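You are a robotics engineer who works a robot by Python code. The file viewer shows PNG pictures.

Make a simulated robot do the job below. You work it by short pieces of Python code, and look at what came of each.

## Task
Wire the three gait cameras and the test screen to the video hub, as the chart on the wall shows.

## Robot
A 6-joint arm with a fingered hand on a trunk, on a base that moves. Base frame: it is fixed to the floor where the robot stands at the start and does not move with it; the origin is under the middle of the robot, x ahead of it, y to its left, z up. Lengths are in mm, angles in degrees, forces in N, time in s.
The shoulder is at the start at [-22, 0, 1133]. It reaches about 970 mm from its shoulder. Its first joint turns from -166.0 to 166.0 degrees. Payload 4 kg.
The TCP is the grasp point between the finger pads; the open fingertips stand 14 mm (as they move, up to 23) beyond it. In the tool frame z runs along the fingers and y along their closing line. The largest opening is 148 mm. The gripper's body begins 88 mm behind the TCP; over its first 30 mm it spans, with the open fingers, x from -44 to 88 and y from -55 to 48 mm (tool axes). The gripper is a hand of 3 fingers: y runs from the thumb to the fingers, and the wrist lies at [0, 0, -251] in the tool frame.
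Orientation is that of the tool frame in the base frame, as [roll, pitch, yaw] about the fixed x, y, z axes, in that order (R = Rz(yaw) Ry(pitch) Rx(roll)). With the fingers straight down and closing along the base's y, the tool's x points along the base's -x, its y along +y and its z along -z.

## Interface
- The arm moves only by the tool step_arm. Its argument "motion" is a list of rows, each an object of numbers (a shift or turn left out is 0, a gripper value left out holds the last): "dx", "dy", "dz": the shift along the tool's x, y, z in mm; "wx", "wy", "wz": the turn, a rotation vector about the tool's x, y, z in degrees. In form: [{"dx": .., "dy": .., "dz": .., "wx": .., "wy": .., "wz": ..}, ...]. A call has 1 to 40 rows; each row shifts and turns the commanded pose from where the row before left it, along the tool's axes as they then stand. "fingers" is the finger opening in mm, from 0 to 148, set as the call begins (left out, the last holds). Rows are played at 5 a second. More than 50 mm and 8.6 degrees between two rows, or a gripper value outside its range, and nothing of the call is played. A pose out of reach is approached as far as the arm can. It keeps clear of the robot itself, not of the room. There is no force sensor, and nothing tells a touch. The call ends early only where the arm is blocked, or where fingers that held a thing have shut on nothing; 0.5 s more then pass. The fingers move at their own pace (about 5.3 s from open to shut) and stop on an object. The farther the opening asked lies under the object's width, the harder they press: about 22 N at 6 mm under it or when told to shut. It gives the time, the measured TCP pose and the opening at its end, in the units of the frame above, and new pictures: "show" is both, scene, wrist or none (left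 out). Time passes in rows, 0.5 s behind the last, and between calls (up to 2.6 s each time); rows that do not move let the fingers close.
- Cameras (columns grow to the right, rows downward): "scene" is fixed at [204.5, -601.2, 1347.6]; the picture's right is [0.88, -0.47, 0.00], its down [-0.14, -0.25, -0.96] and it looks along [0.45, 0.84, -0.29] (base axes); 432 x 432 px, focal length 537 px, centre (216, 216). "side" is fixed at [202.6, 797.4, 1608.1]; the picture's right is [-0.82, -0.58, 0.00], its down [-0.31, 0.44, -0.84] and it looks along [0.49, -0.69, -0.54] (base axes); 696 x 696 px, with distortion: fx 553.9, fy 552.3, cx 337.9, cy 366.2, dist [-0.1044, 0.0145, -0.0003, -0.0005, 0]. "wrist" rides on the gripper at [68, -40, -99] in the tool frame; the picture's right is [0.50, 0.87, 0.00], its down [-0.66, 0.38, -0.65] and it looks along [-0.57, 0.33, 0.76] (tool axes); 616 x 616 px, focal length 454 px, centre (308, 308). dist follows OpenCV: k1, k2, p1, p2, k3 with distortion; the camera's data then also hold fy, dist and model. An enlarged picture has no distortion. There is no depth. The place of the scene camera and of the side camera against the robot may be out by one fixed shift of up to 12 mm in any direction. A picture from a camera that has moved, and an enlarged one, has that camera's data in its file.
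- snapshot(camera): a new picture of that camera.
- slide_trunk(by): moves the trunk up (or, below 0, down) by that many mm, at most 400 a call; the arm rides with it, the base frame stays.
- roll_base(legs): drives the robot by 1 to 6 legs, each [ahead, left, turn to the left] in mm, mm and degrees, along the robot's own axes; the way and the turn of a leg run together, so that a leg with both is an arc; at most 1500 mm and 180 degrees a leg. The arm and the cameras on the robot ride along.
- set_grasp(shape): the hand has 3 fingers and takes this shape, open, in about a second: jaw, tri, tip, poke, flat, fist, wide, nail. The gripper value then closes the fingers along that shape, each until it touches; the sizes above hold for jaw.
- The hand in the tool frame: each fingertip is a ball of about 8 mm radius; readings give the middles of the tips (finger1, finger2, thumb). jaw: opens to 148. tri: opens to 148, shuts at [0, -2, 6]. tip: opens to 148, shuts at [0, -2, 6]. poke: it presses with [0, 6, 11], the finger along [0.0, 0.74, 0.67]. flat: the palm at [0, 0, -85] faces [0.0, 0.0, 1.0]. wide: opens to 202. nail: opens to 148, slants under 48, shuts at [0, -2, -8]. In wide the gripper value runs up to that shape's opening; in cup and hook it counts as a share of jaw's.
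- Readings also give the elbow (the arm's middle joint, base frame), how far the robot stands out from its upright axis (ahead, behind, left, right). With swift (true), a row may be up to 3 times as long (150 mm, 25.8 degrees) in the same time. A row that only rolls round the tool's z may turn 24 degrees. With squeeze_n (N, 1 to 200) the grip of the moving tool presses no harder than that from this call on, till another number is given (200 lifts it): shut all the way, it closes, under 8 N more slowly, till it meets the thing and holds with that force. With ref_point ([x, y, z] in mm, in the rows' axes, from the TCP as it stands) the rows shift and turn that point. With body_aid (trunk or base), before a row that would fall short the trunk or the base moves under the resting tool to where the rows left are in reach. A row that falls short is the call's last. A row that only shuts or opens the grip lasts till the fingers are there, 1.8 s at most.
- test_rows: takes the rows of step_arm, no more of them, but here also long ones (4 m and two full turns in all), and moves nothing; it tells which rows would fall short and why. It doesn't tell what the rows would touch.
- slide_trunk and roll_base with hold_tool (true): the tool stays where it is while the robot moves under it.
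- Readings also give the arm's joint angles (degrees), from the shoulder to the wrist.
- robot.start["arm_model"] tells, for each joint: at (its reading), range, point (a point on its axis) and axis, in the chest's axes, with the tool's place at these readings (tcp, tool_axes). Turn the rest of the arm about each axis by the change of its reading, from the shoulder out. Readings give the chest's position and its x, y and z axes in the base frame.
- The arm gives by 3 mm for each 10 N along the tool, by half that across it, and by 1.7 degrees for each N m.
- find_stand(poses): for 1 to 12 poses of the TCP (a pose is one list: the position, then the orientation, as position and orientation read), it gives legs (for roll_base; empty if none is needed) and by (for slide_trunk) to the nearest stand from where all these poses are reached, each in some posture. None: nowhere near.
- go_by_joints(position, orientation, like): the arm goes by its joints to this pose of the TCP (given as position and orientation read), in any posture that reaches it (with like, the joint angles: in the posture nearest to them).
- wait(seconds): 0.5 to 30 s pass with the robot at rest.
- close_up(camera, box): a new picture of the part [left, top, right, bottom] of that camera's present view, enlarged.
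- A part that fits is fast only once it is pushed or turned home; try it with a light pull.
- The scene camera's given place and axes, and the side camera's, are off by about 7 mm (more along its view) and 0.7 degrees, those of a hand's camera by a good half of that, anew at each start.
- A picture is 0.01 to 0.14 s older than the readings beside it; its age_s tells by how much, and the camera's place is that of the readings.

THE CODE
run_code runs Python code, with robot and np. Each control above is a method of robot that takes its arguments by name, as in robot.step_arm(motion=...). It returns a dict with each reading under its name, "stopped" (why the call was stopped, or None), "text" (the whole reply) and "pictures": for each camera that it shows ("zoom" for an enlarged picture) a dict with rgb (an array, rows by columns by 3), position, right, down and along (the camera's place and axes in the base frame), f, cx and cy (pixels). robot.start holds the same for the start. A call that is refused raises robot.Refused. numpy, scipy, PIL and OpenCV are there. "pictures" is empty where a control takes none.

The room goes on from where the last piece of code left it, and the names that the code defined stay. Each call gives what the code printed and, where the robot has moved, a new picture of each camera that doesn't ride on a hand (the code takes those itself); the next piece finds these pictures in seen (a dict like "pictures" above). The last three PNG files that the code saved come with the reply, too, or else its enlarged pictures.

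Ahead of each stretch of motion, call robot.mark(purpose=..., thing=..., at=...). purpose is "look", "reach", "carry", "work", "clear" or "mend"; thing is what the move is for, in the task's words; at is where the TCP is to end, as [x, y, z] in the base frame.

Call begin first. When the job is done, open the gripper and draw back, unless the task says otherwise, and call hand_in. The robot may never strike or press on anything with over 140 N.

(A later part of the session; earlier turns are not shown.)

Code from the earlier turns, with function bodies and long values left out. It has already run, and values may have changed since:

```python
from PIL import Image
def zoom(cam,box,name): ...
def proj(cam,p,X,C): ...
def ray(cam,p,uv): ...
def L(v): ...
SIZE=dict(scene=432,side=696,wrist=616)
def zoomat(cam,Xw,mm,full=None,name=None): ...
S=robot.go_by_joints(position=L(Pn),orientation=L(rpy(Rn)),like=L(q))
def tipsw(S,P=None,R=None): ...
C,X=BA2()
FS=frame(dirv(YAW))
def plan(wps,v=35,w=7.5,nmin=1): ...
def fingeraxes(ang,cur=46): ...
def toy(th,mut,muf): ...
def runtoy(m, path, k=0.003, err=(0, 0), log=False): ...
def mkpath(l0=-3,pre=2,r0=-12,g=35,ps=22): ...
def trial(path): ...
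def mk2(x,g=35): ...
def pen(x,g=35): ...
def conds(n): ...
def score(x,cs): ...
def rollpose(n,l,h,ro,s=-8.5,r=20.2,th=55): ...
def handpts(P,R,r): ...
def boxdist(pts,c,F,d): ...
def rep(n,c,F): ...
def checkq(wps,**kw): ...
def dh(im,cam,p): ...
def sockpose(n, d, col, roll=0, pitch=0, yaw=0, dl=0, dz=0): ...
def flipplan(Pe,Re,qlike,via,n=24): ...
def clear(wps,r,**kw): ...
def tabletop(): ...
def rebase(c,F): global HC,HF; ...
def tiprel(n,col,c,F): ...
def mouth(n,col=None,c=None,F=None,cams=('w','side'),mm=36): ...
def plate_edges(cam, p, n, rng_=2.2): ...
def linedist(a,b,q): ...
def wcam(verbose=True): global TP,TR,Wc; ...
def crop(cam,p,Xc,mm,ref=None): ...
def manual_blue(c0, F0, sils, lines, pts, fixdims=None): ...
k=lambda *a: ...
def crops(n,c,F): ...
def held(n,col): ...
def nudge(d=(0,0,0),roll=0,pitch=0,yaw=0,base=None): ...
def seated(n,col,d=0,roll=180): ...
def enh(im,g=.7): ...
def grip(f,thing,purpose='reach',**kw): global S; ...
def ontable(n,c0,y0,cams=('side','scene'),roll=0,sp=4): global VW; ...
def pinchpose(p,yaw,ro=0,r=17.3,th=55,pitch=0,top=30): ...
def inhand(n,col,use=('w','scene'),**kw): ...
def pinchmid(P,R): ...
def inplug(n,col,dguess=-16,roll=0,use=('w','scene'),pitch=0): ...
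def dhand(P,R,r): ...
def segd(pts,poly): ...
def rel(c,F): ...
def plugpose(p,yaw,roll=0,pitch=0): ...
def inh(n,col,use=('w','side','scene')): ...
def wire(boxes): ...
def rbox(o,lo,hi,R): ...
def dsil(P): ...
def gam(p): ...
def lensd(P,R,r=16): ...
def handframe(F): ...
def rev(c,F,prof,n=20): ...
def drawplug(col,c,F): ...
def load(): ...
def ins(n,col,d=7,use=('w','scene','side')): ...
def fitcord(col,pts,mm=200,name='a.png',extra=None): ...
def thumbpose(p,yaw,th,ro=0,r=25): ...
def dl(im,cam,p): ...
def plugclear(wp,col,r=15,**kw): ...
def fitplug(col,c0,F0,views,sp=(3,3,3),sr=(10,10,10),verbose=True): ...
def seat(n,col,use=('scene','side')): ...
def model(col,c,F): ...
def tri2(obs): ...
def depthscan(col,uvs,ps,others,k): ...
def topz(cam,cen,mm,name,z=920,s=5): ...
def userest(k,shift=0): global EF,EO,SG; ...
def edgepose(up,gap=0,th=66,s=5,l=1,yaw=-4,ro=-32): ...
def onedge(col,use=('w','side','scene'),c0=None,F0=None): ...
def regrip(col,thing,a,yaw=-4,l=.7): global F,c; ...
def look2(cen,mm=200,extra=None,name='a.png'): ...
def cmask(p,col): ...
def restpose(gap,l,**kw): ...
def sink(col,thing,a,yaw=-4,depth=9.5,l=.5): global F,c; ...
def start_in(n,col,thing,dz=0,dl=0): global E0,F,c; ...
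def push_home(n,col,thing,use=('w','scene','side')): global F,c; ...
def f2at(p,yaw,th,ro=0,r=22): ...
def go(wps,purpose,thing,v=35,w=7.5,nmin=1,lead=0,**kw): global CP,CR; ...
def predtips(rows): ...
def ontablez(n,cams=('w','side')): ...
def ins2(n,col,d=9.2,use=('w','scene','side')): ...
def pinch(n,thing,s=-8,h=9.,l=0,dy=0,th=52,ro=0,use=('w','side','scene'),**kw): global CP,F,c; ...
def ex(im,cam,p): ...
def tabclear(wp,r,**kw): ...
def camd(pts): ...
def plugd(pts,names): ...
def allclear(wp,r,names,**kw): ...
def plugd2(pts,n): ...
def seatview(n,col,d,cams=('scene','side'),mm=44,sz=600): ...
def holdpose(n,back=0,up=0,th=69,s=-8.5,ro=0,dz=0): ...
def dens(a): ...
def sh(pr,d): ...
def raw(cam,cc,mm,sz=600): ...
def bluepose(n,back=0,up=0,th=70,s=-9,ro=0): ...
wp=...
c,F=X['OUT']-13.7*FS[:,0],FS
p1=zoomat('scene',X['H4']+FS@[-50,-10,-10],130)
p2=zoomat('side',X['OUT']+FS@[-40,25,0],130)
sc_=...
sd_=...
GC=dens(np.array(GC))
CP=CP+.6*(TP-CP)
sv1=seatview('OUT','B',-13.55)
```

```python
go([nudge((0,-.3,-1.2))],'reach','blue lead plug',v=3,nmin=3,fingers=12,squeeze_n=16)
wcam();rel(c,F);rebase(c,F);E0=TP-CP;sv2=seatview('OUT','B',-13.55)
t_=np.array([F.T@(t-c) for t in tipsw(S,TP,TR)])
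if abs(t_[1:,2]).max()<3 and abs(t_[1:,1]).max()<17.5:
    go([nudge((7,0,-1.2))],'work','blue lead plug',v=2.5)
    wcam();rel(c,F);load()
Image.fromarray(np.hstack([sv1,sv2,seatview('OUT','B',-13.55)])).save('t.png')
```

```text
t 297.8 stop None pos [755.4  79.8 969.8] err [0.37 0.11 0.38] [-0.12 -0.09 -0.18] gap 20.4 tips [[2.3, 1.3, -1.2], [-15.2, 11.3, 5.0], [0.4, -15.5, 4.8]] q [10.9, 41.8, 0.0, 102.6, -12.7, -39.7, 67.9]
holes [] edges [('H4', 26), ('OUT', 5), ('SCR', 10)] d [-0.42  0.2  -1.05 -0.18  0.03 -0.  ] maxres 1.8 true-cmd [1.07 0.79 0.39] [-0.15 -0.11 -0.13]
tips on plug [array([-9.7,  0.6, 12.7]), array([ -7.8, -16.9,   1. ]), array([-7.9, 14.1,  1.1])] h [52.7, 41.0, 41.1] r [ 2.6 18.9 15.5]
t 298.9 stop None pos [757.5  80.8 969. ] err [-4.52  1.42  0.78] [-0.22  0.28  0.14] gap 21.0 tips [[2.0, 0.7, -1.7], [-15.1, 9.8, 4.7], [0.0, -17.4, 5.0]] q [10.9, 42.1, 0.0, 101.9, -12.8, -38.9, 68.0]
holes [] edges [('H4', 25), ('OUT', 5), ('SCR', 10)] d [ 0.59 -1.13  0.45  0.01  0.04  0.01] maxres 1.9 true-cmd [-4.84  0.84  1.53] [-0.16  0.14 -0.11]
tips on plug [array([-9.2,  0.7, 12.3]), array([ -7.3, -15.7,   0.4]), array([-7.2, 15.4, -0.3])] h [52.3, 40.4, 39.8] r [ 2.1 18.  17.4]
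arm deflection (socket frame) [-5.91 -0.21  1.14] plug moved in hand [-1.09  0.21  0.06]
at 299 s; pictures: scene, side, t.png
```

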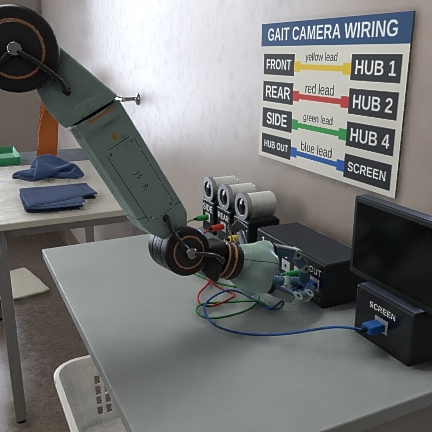

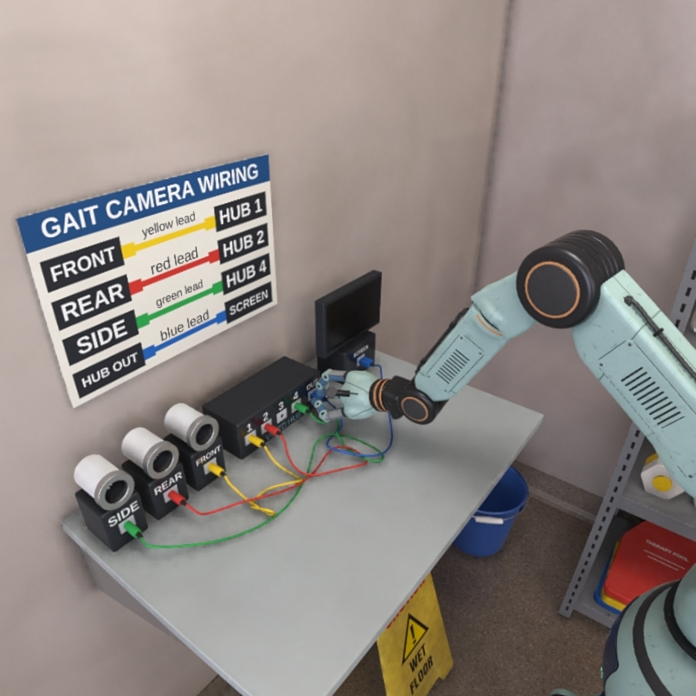

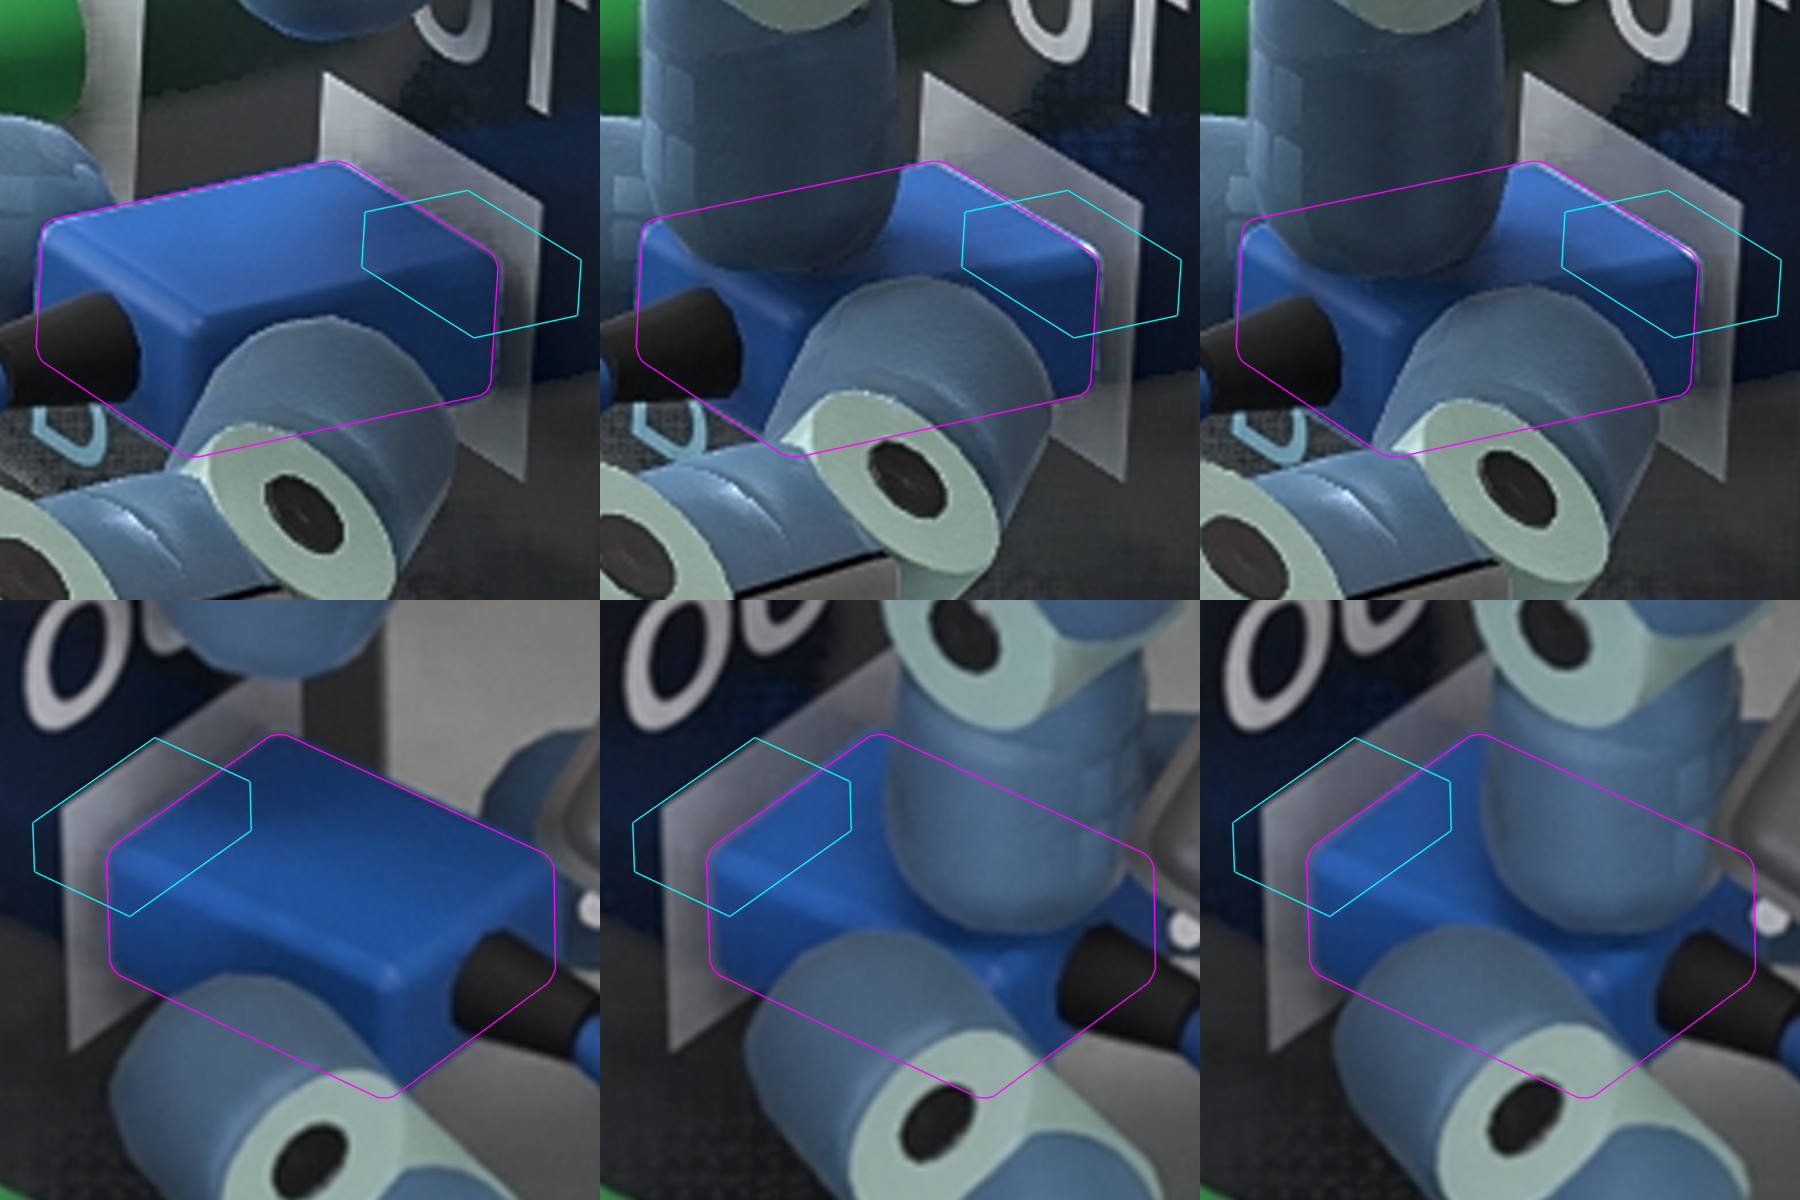

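```python
sv3=seatview('OUT','B',-13.55)
go([nudge((2.7,0,-.2))],'work','blue lead plug',v=2.5,nmin=2)
wcam();rel(c,F);load();sv4=seatview('OUT','B',-13.55)
d=(TP-CP-E0)@FS
go([nudge((d[0]-.4,0,1.3))],'work','blue lead plug',v=3)
wcam();rel(c,F);load()
Image.fromarray(np.hstack([sv3,sv4,seatview('OUT','B',-13.55)])).save('t.png')
```

```text
t 299.6 stop None pos [758.1  79.3 970.4] err [-6.62  0.04  2.38] [-0.1   0.27 -0.08] gap 20.8 tips [[0.5, 0.9, -1.3], [-16.9, 9.2, 4.8], [0.0, -17.4, 5.0]] q [10.8, 42.1, 0.0, 101.5, -12.8, -38.5, 68.1]
holes [] edges [('H4', 27), ('OUT', 4), ('SCR', 10)] d [ 0.45  0.11 -0.2  -0.11  0.05  0.  ] maxres 1.9 true-cmd [-6.66  1.19  1.99] [-0.15  0.21 -0.16]
tips on plug [array([-8.5,  0.1, 11.3]), array([ -7.1, -15.9,  -1.1]), array([-6.3, 15.6,  0. ])] h [51.3, 38.9, 40.0] r [ 1.  19.2 17.4]
arm deflection (socket frame) [-7.74  0.06  1.6 ] plug moved in hand [-1.96 -0.06 -0.2 ]
t 300.8 stop None pos [756.4  80.6 968.9] err [-0.18  0.98 -0.42] [-0.07 -0.2  -0.06] gap 19.8 tips [[2.2, 1.0, -0.2], [-16.5, 9.3, 4.3], [0.0, -17.4, 5.0]] q [11.0, 41.9, 0.0, 102.4, -13.0, -39.5, 68.1]
holes [] edges [('H4', 26), ('OUT', 5), ('SCR', 7)] d [-0.34  0.45  0.47 -0.07  0.1   0.04] maxres 1.7 true-cmd [0.04 0.47 0.59] [-0.12 -0.1  -0.07]
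tips on plug [array([-8.3,  0.4, 12.2]), array([ -8.7, -16.2,  -0.6]), array([-7.7, 15.2, -0.1])] h [52.2, 39.4, 39.9] r [ 2.4 18.9 17.4]
arm deflection (socket frame) [-1.01 -0.36  0.19] plug moved in hand [-0.54  0.36 -0.09]
at 301 s; pictures: scene, side, t.png
```

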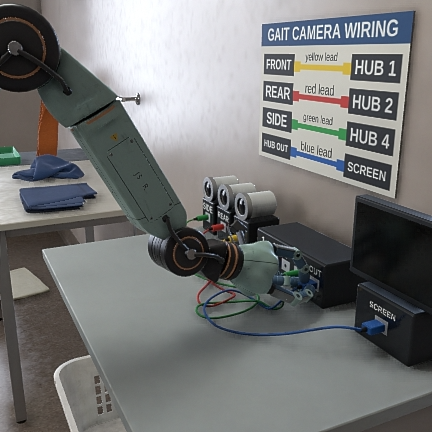

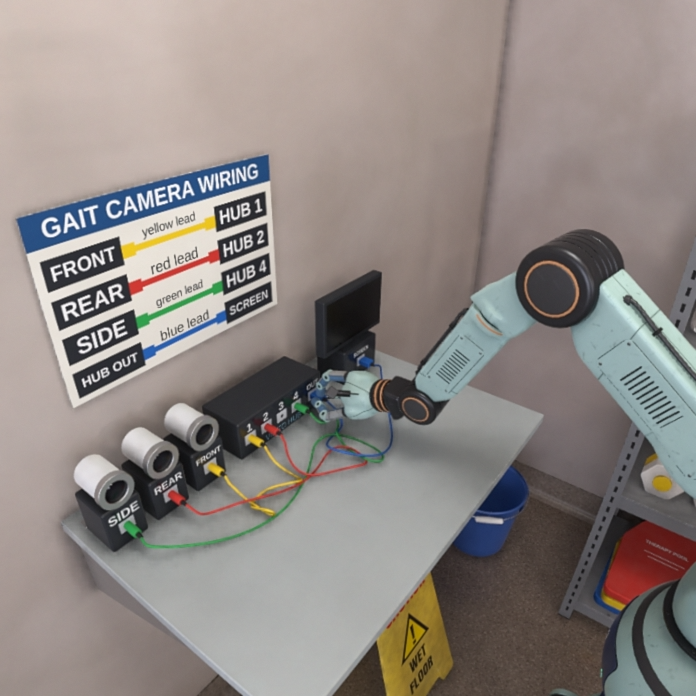

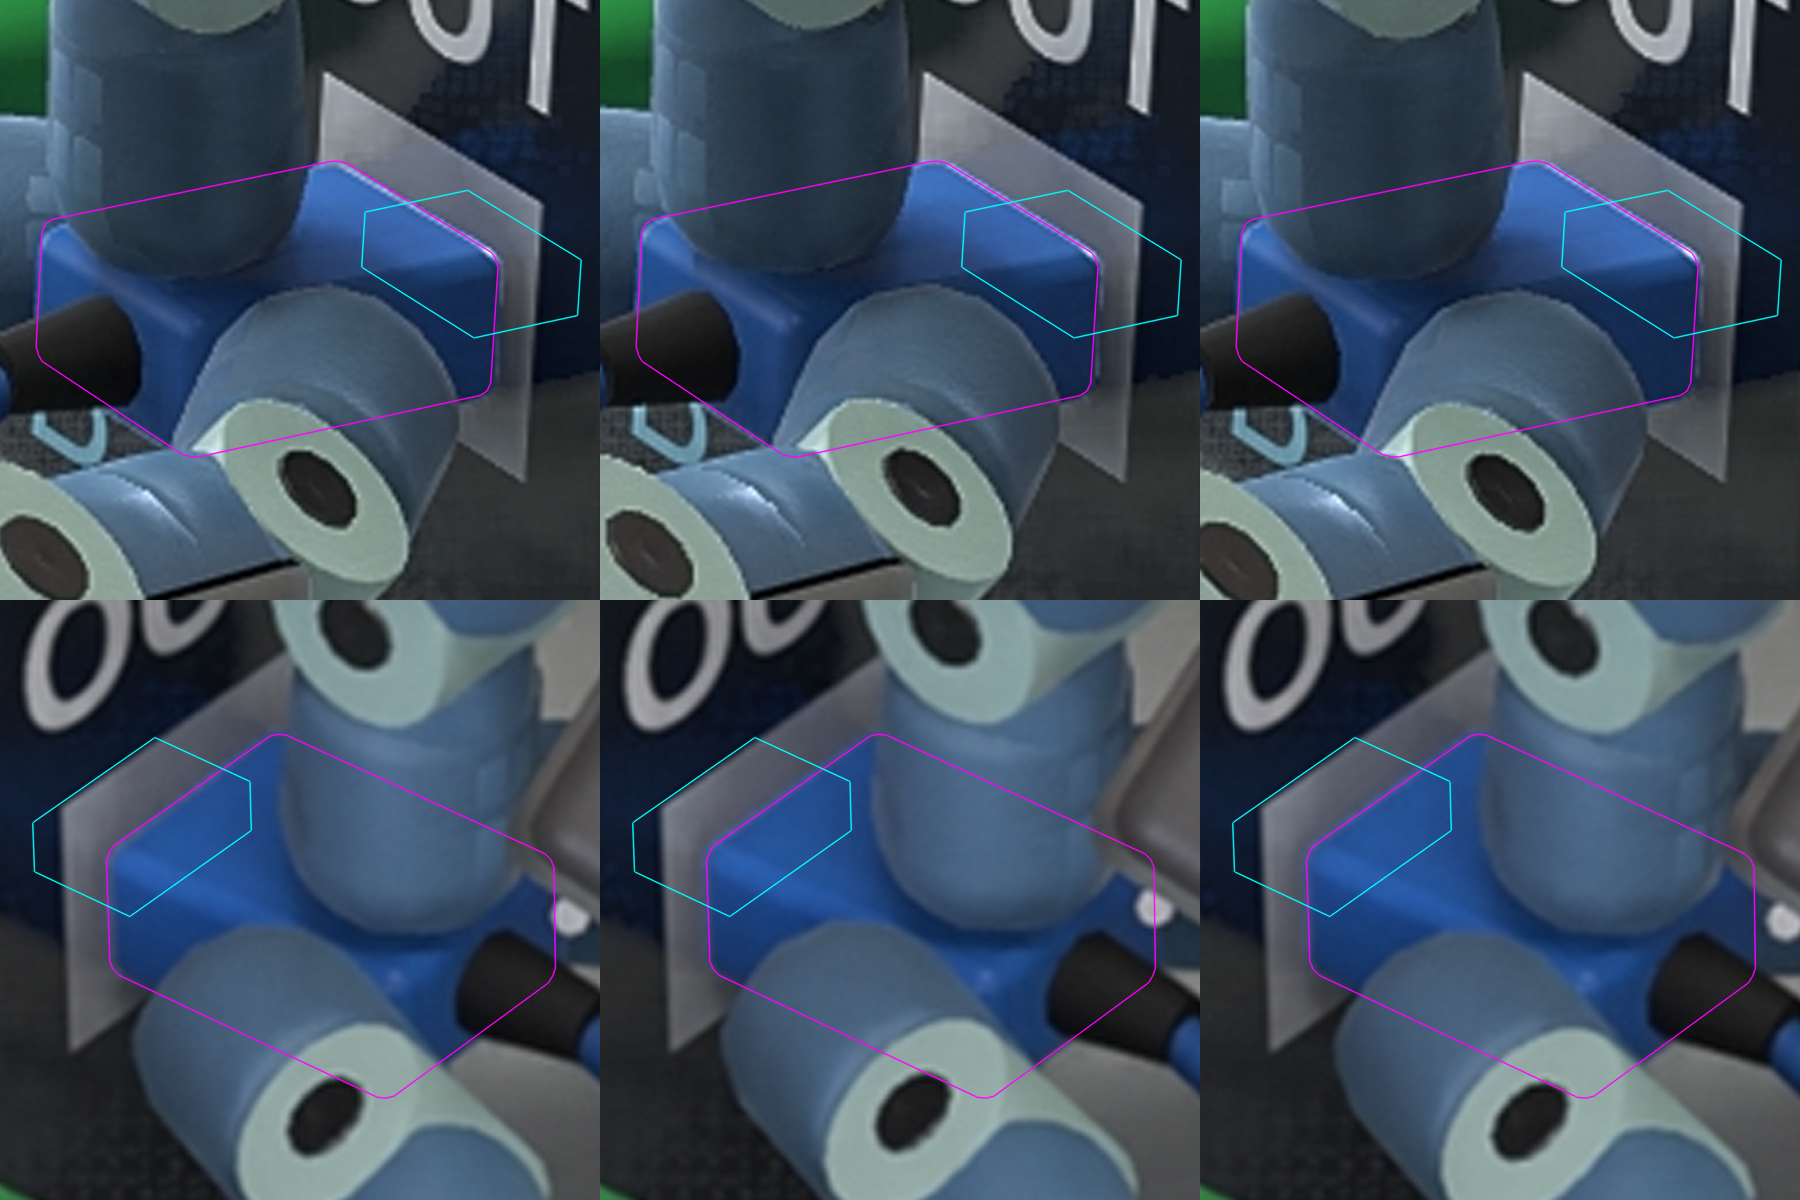

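```python
wp=[nudge((-2,0,9)),nudge((-15,0,45),0,3,0),nudge((-130,10,125),0,12,0)]
checkq(wp,v=22,w=6);print([min(plugd2(handpts(P,R,23),'H4')) for P,R in plan(wp,22,6)[0]])
go(wp,'clear','blue lead plug',v=22,w=6,lead=4,fingers=29,squeeze_n=200)
Image.fromarray(np.hstack([seatview(n,col,-13.4,sz=480) for n,col in (('SIDE','G'),('REAR','R'),('FRONT','Y'),('H1','Y'))])).save('a.png')
Image.fromarray(np.hstack([seatview(n,col,-13.4,sz=480) for n,col in (('H2','R'),('H4','G'),('OUT','B'),('SCR','B'))])).save('m.png')
for n,col in (('SIDE','G'),('REAR','R'),('FRONT','Y'),('H1','Y'),('H2','R'),('H4','G'),('OUT','B'),('SCR','B')):
    try: seat(n,col)
    except Exception as e: print(n,'hidden')
tabletop()
```

```text
n 11 q end [ 12.  11. 122. -30. -18.  85.] min [ 11.  11. 103. -30. -39.  68.] max [ 12.  42. 122. -13. -18.  85.] min|J6| 18.0
[14.2, 19.1, 37.3, 54.7, 71.9, 89.5, 108.0, 127.6, 148.3, 161.3, 165.7]
t 304.8 stop None pos [ 631.2   94.4 1093.5] err [ 1.89 -0.94 -0.76] [ 0.3  -0.08 -0.01] gap 28.6 tips [[18.9, 10.4, 5.8], [-18.7, 10.4, 5.8], [-0.3, -22.3, 5.8]] q [12.6, 11.4, 0.0, 121.7, -31.7, -18.0, 86.3]
SIDE centre [-14.3    0.49  -0.01]
REAR centre [-14.04   0.03  -0.01]
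FRONT centre [-13.9   -0.    -0.01]
H1 centre [-13.91   0.03   0.03]
H2 centre [-13.76   0.1   -0.21]
H4 centre [-13.66   0.25   0.04]
OUT centre [-13.69  -0.01  -0.02]
SCR centre [-13.78   0.     0.  ]
at 305 s; pictures: scene, side, a.png, m.png, t.png
```

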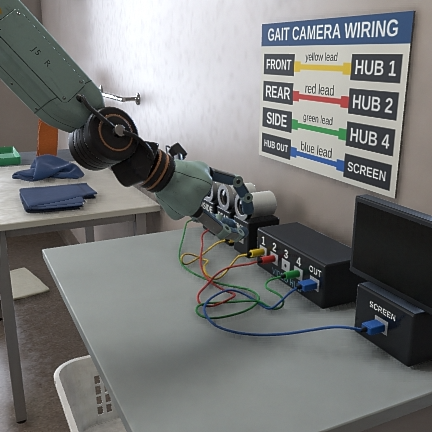

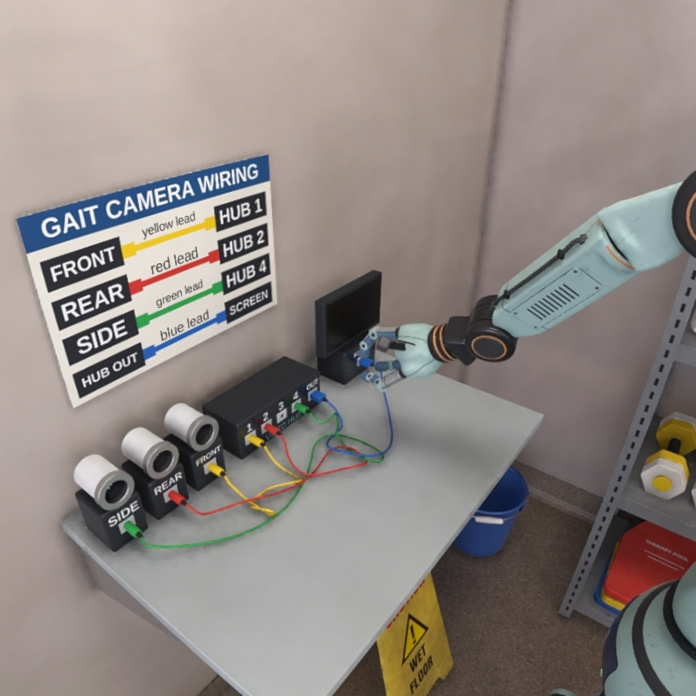

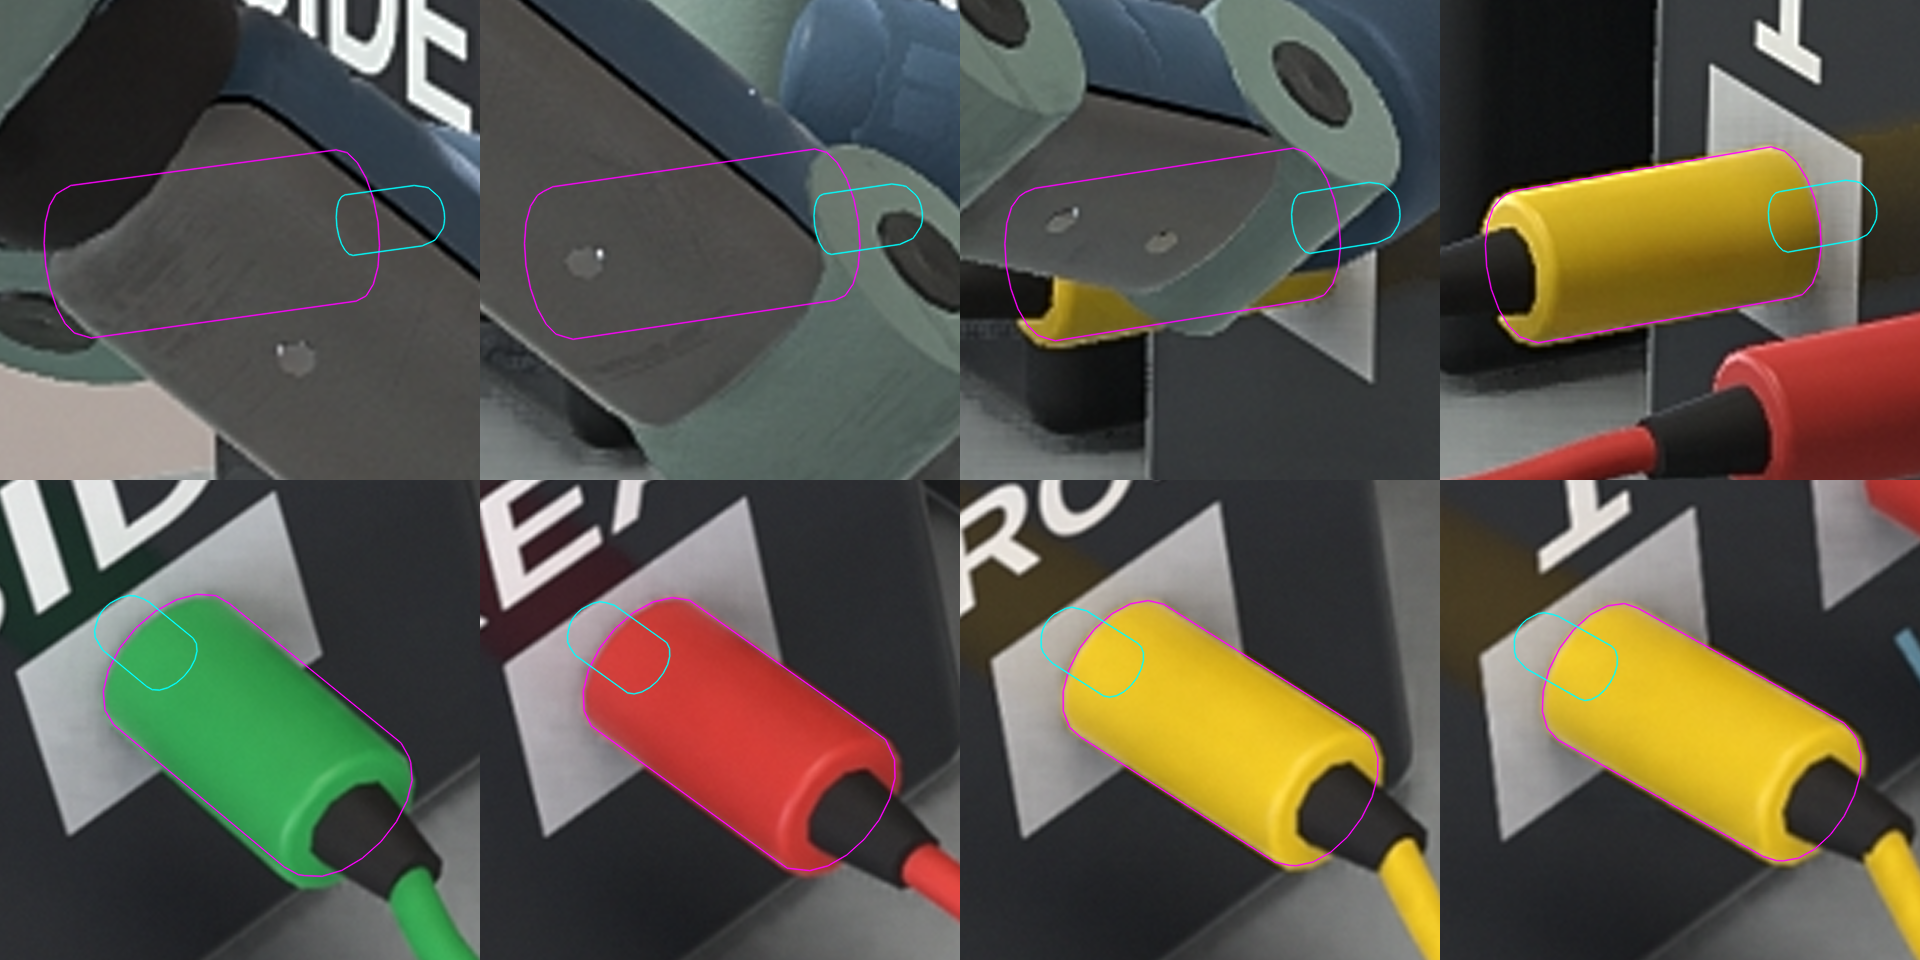

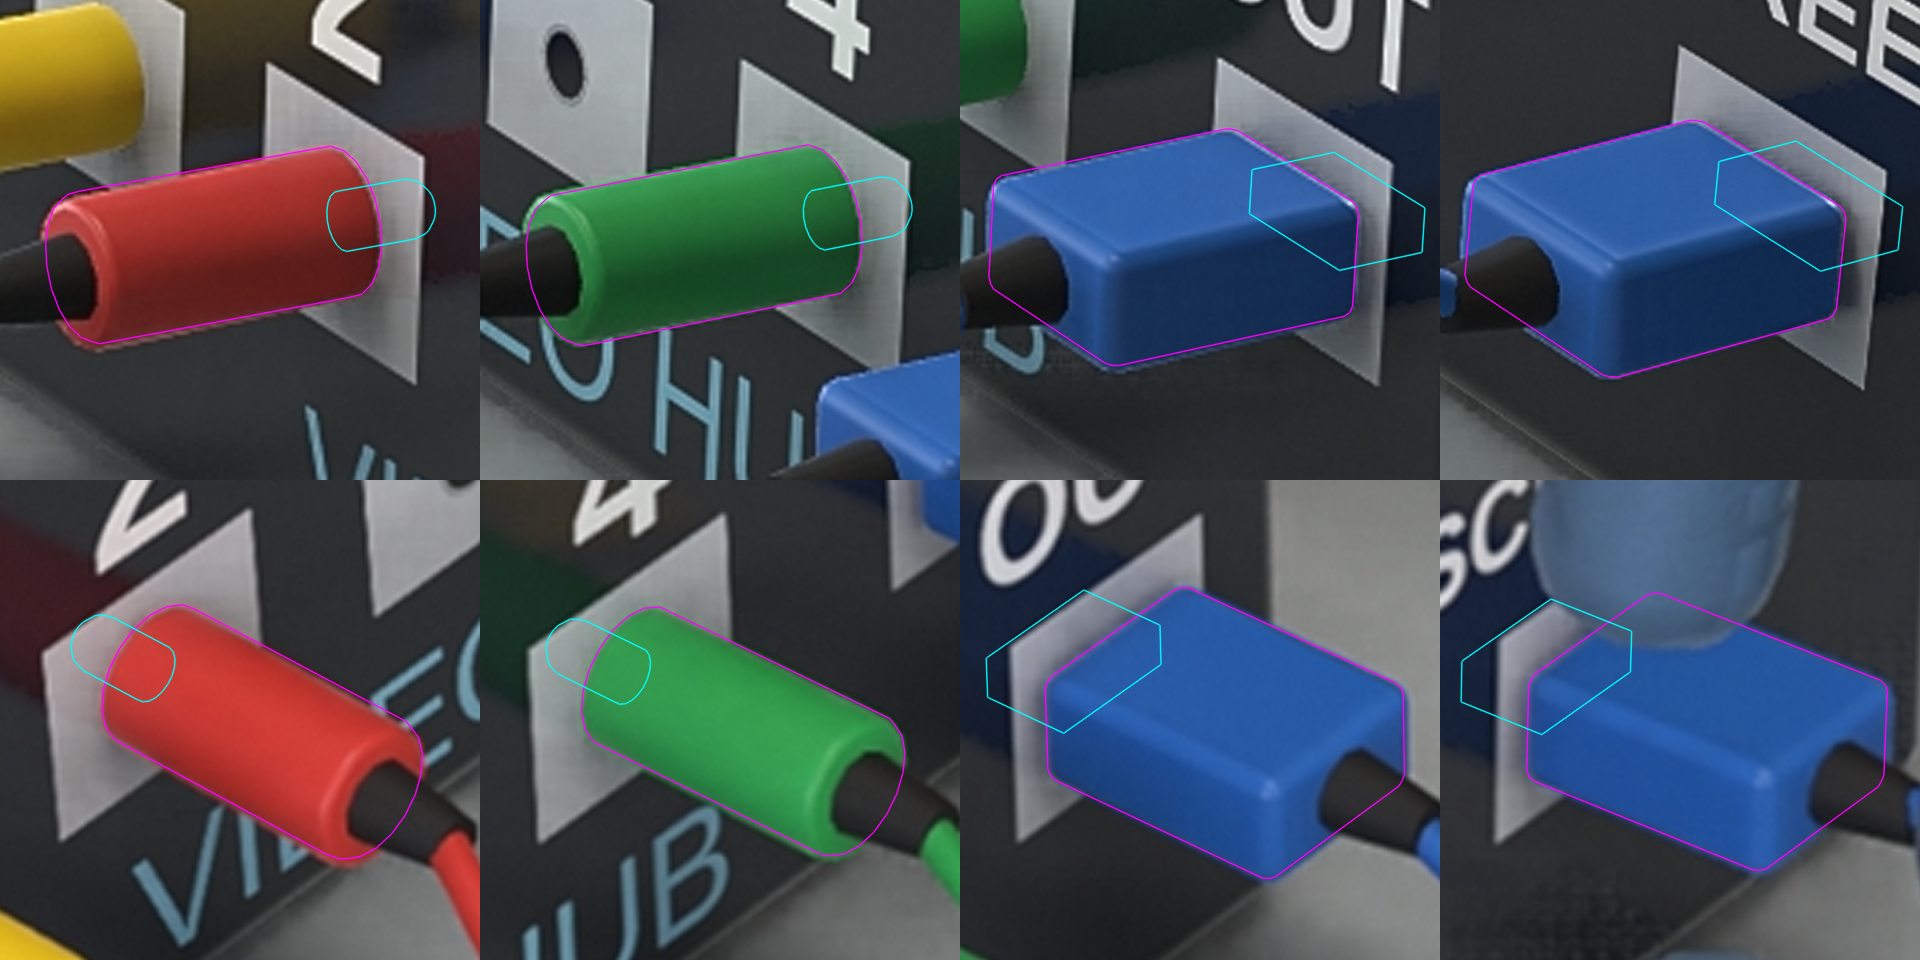

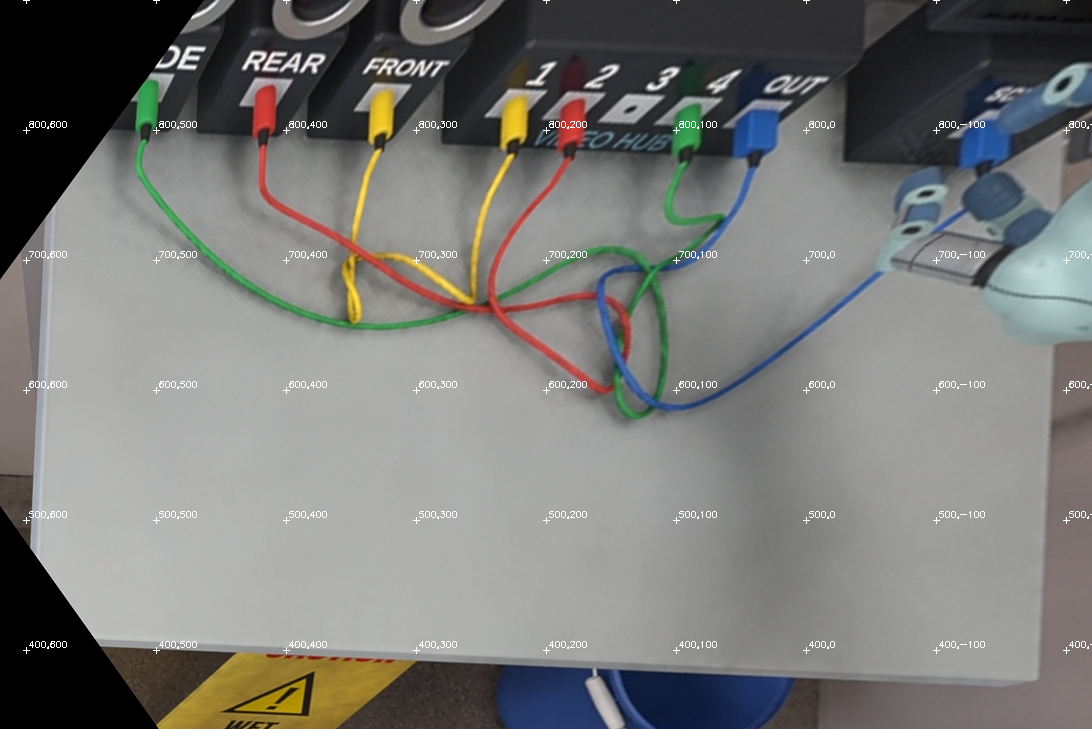

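```python
wp=[nudge((-55,0,25),0,-6,0)];checkq(wp,v=10,w=4)
go(wp,'clear','video hub',v=10,w=4,fingers=80)
for n,col in (('SIDE','G'),('REAR','R'),('FRONT','Y'),('H1','Y'),('H2','R'),('H4','G'),('OUT','B'),('SCR','B')):
    try: seat(n,col)
    except Exception as e: print(n,'hidden')
t=zoom('side',[10,150,430,570],'t.png')
```

```text
n 8 q end [ 14.   3. 134. -25. -28.  78.] min [ 12.   3. 122. -30. -28.  78.] max [ 14.  11. 134. -25. -18.  84.] min|J6| 18.0
t 306.8 stop None pos [ 573.1   98.8 1119.7] err [0.05 0.93 0.35] [ 0.08 -0.12  0.2 ] gap 79.6 tips [[40.8, 23.5, 5.7], [-40.8, 24.1, 6.0], [-0.1, -48.3, 6.6]] q [14.5, 2.7, 0.0, 134.2, -25.5, -27.4, 78.8]
SIDE centre [-13.88   0.3   -0.47]
REAR centre [-13.76  -0.03  -0.2 ]
FRONT centre [-13.83  -0.01  -0.07]
H1 centre [-13.91   0.03   0.03]
H2 centre [-13.76   0.09  -0.22]
H4 centre [-13.66   0.24   0.02]
OUT centre [-13.69  -0.01  -0.02]
SCR centre [-13.81  -0.01   0.01]
at 307 s; pictures: scene, side, t.png
```

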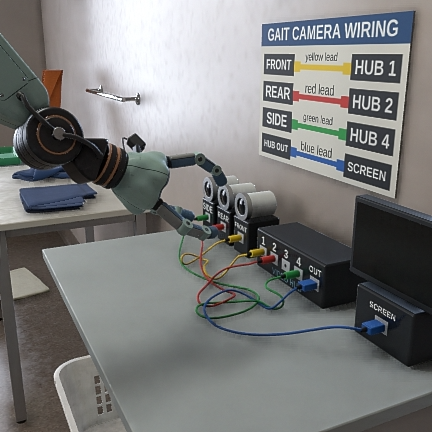

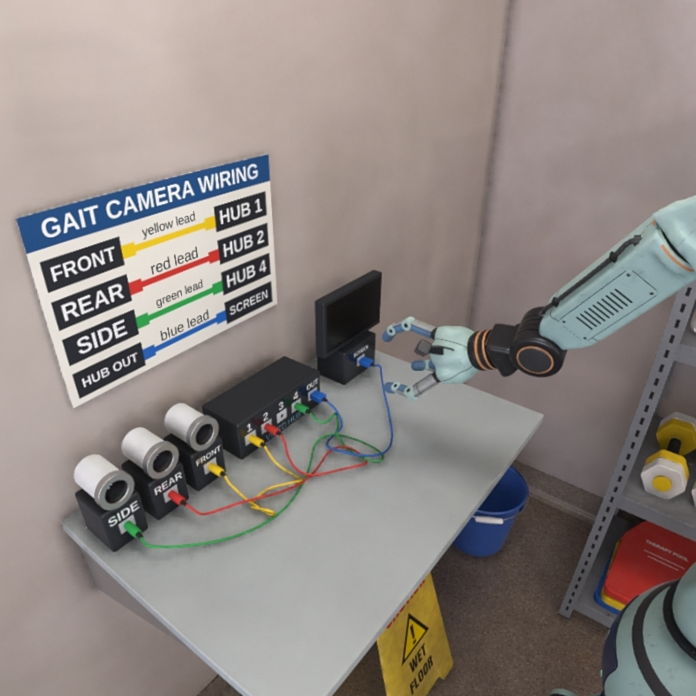

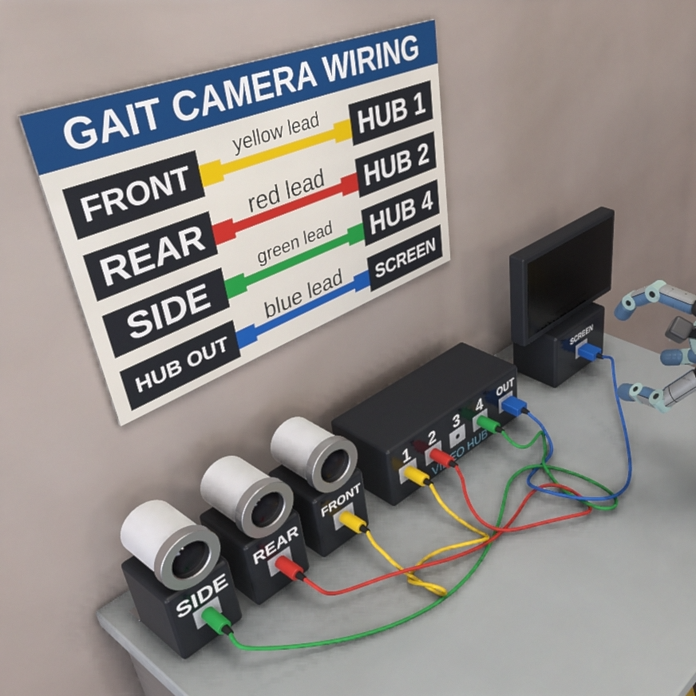

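Request:
hand_in()

```text
Handed in.
```

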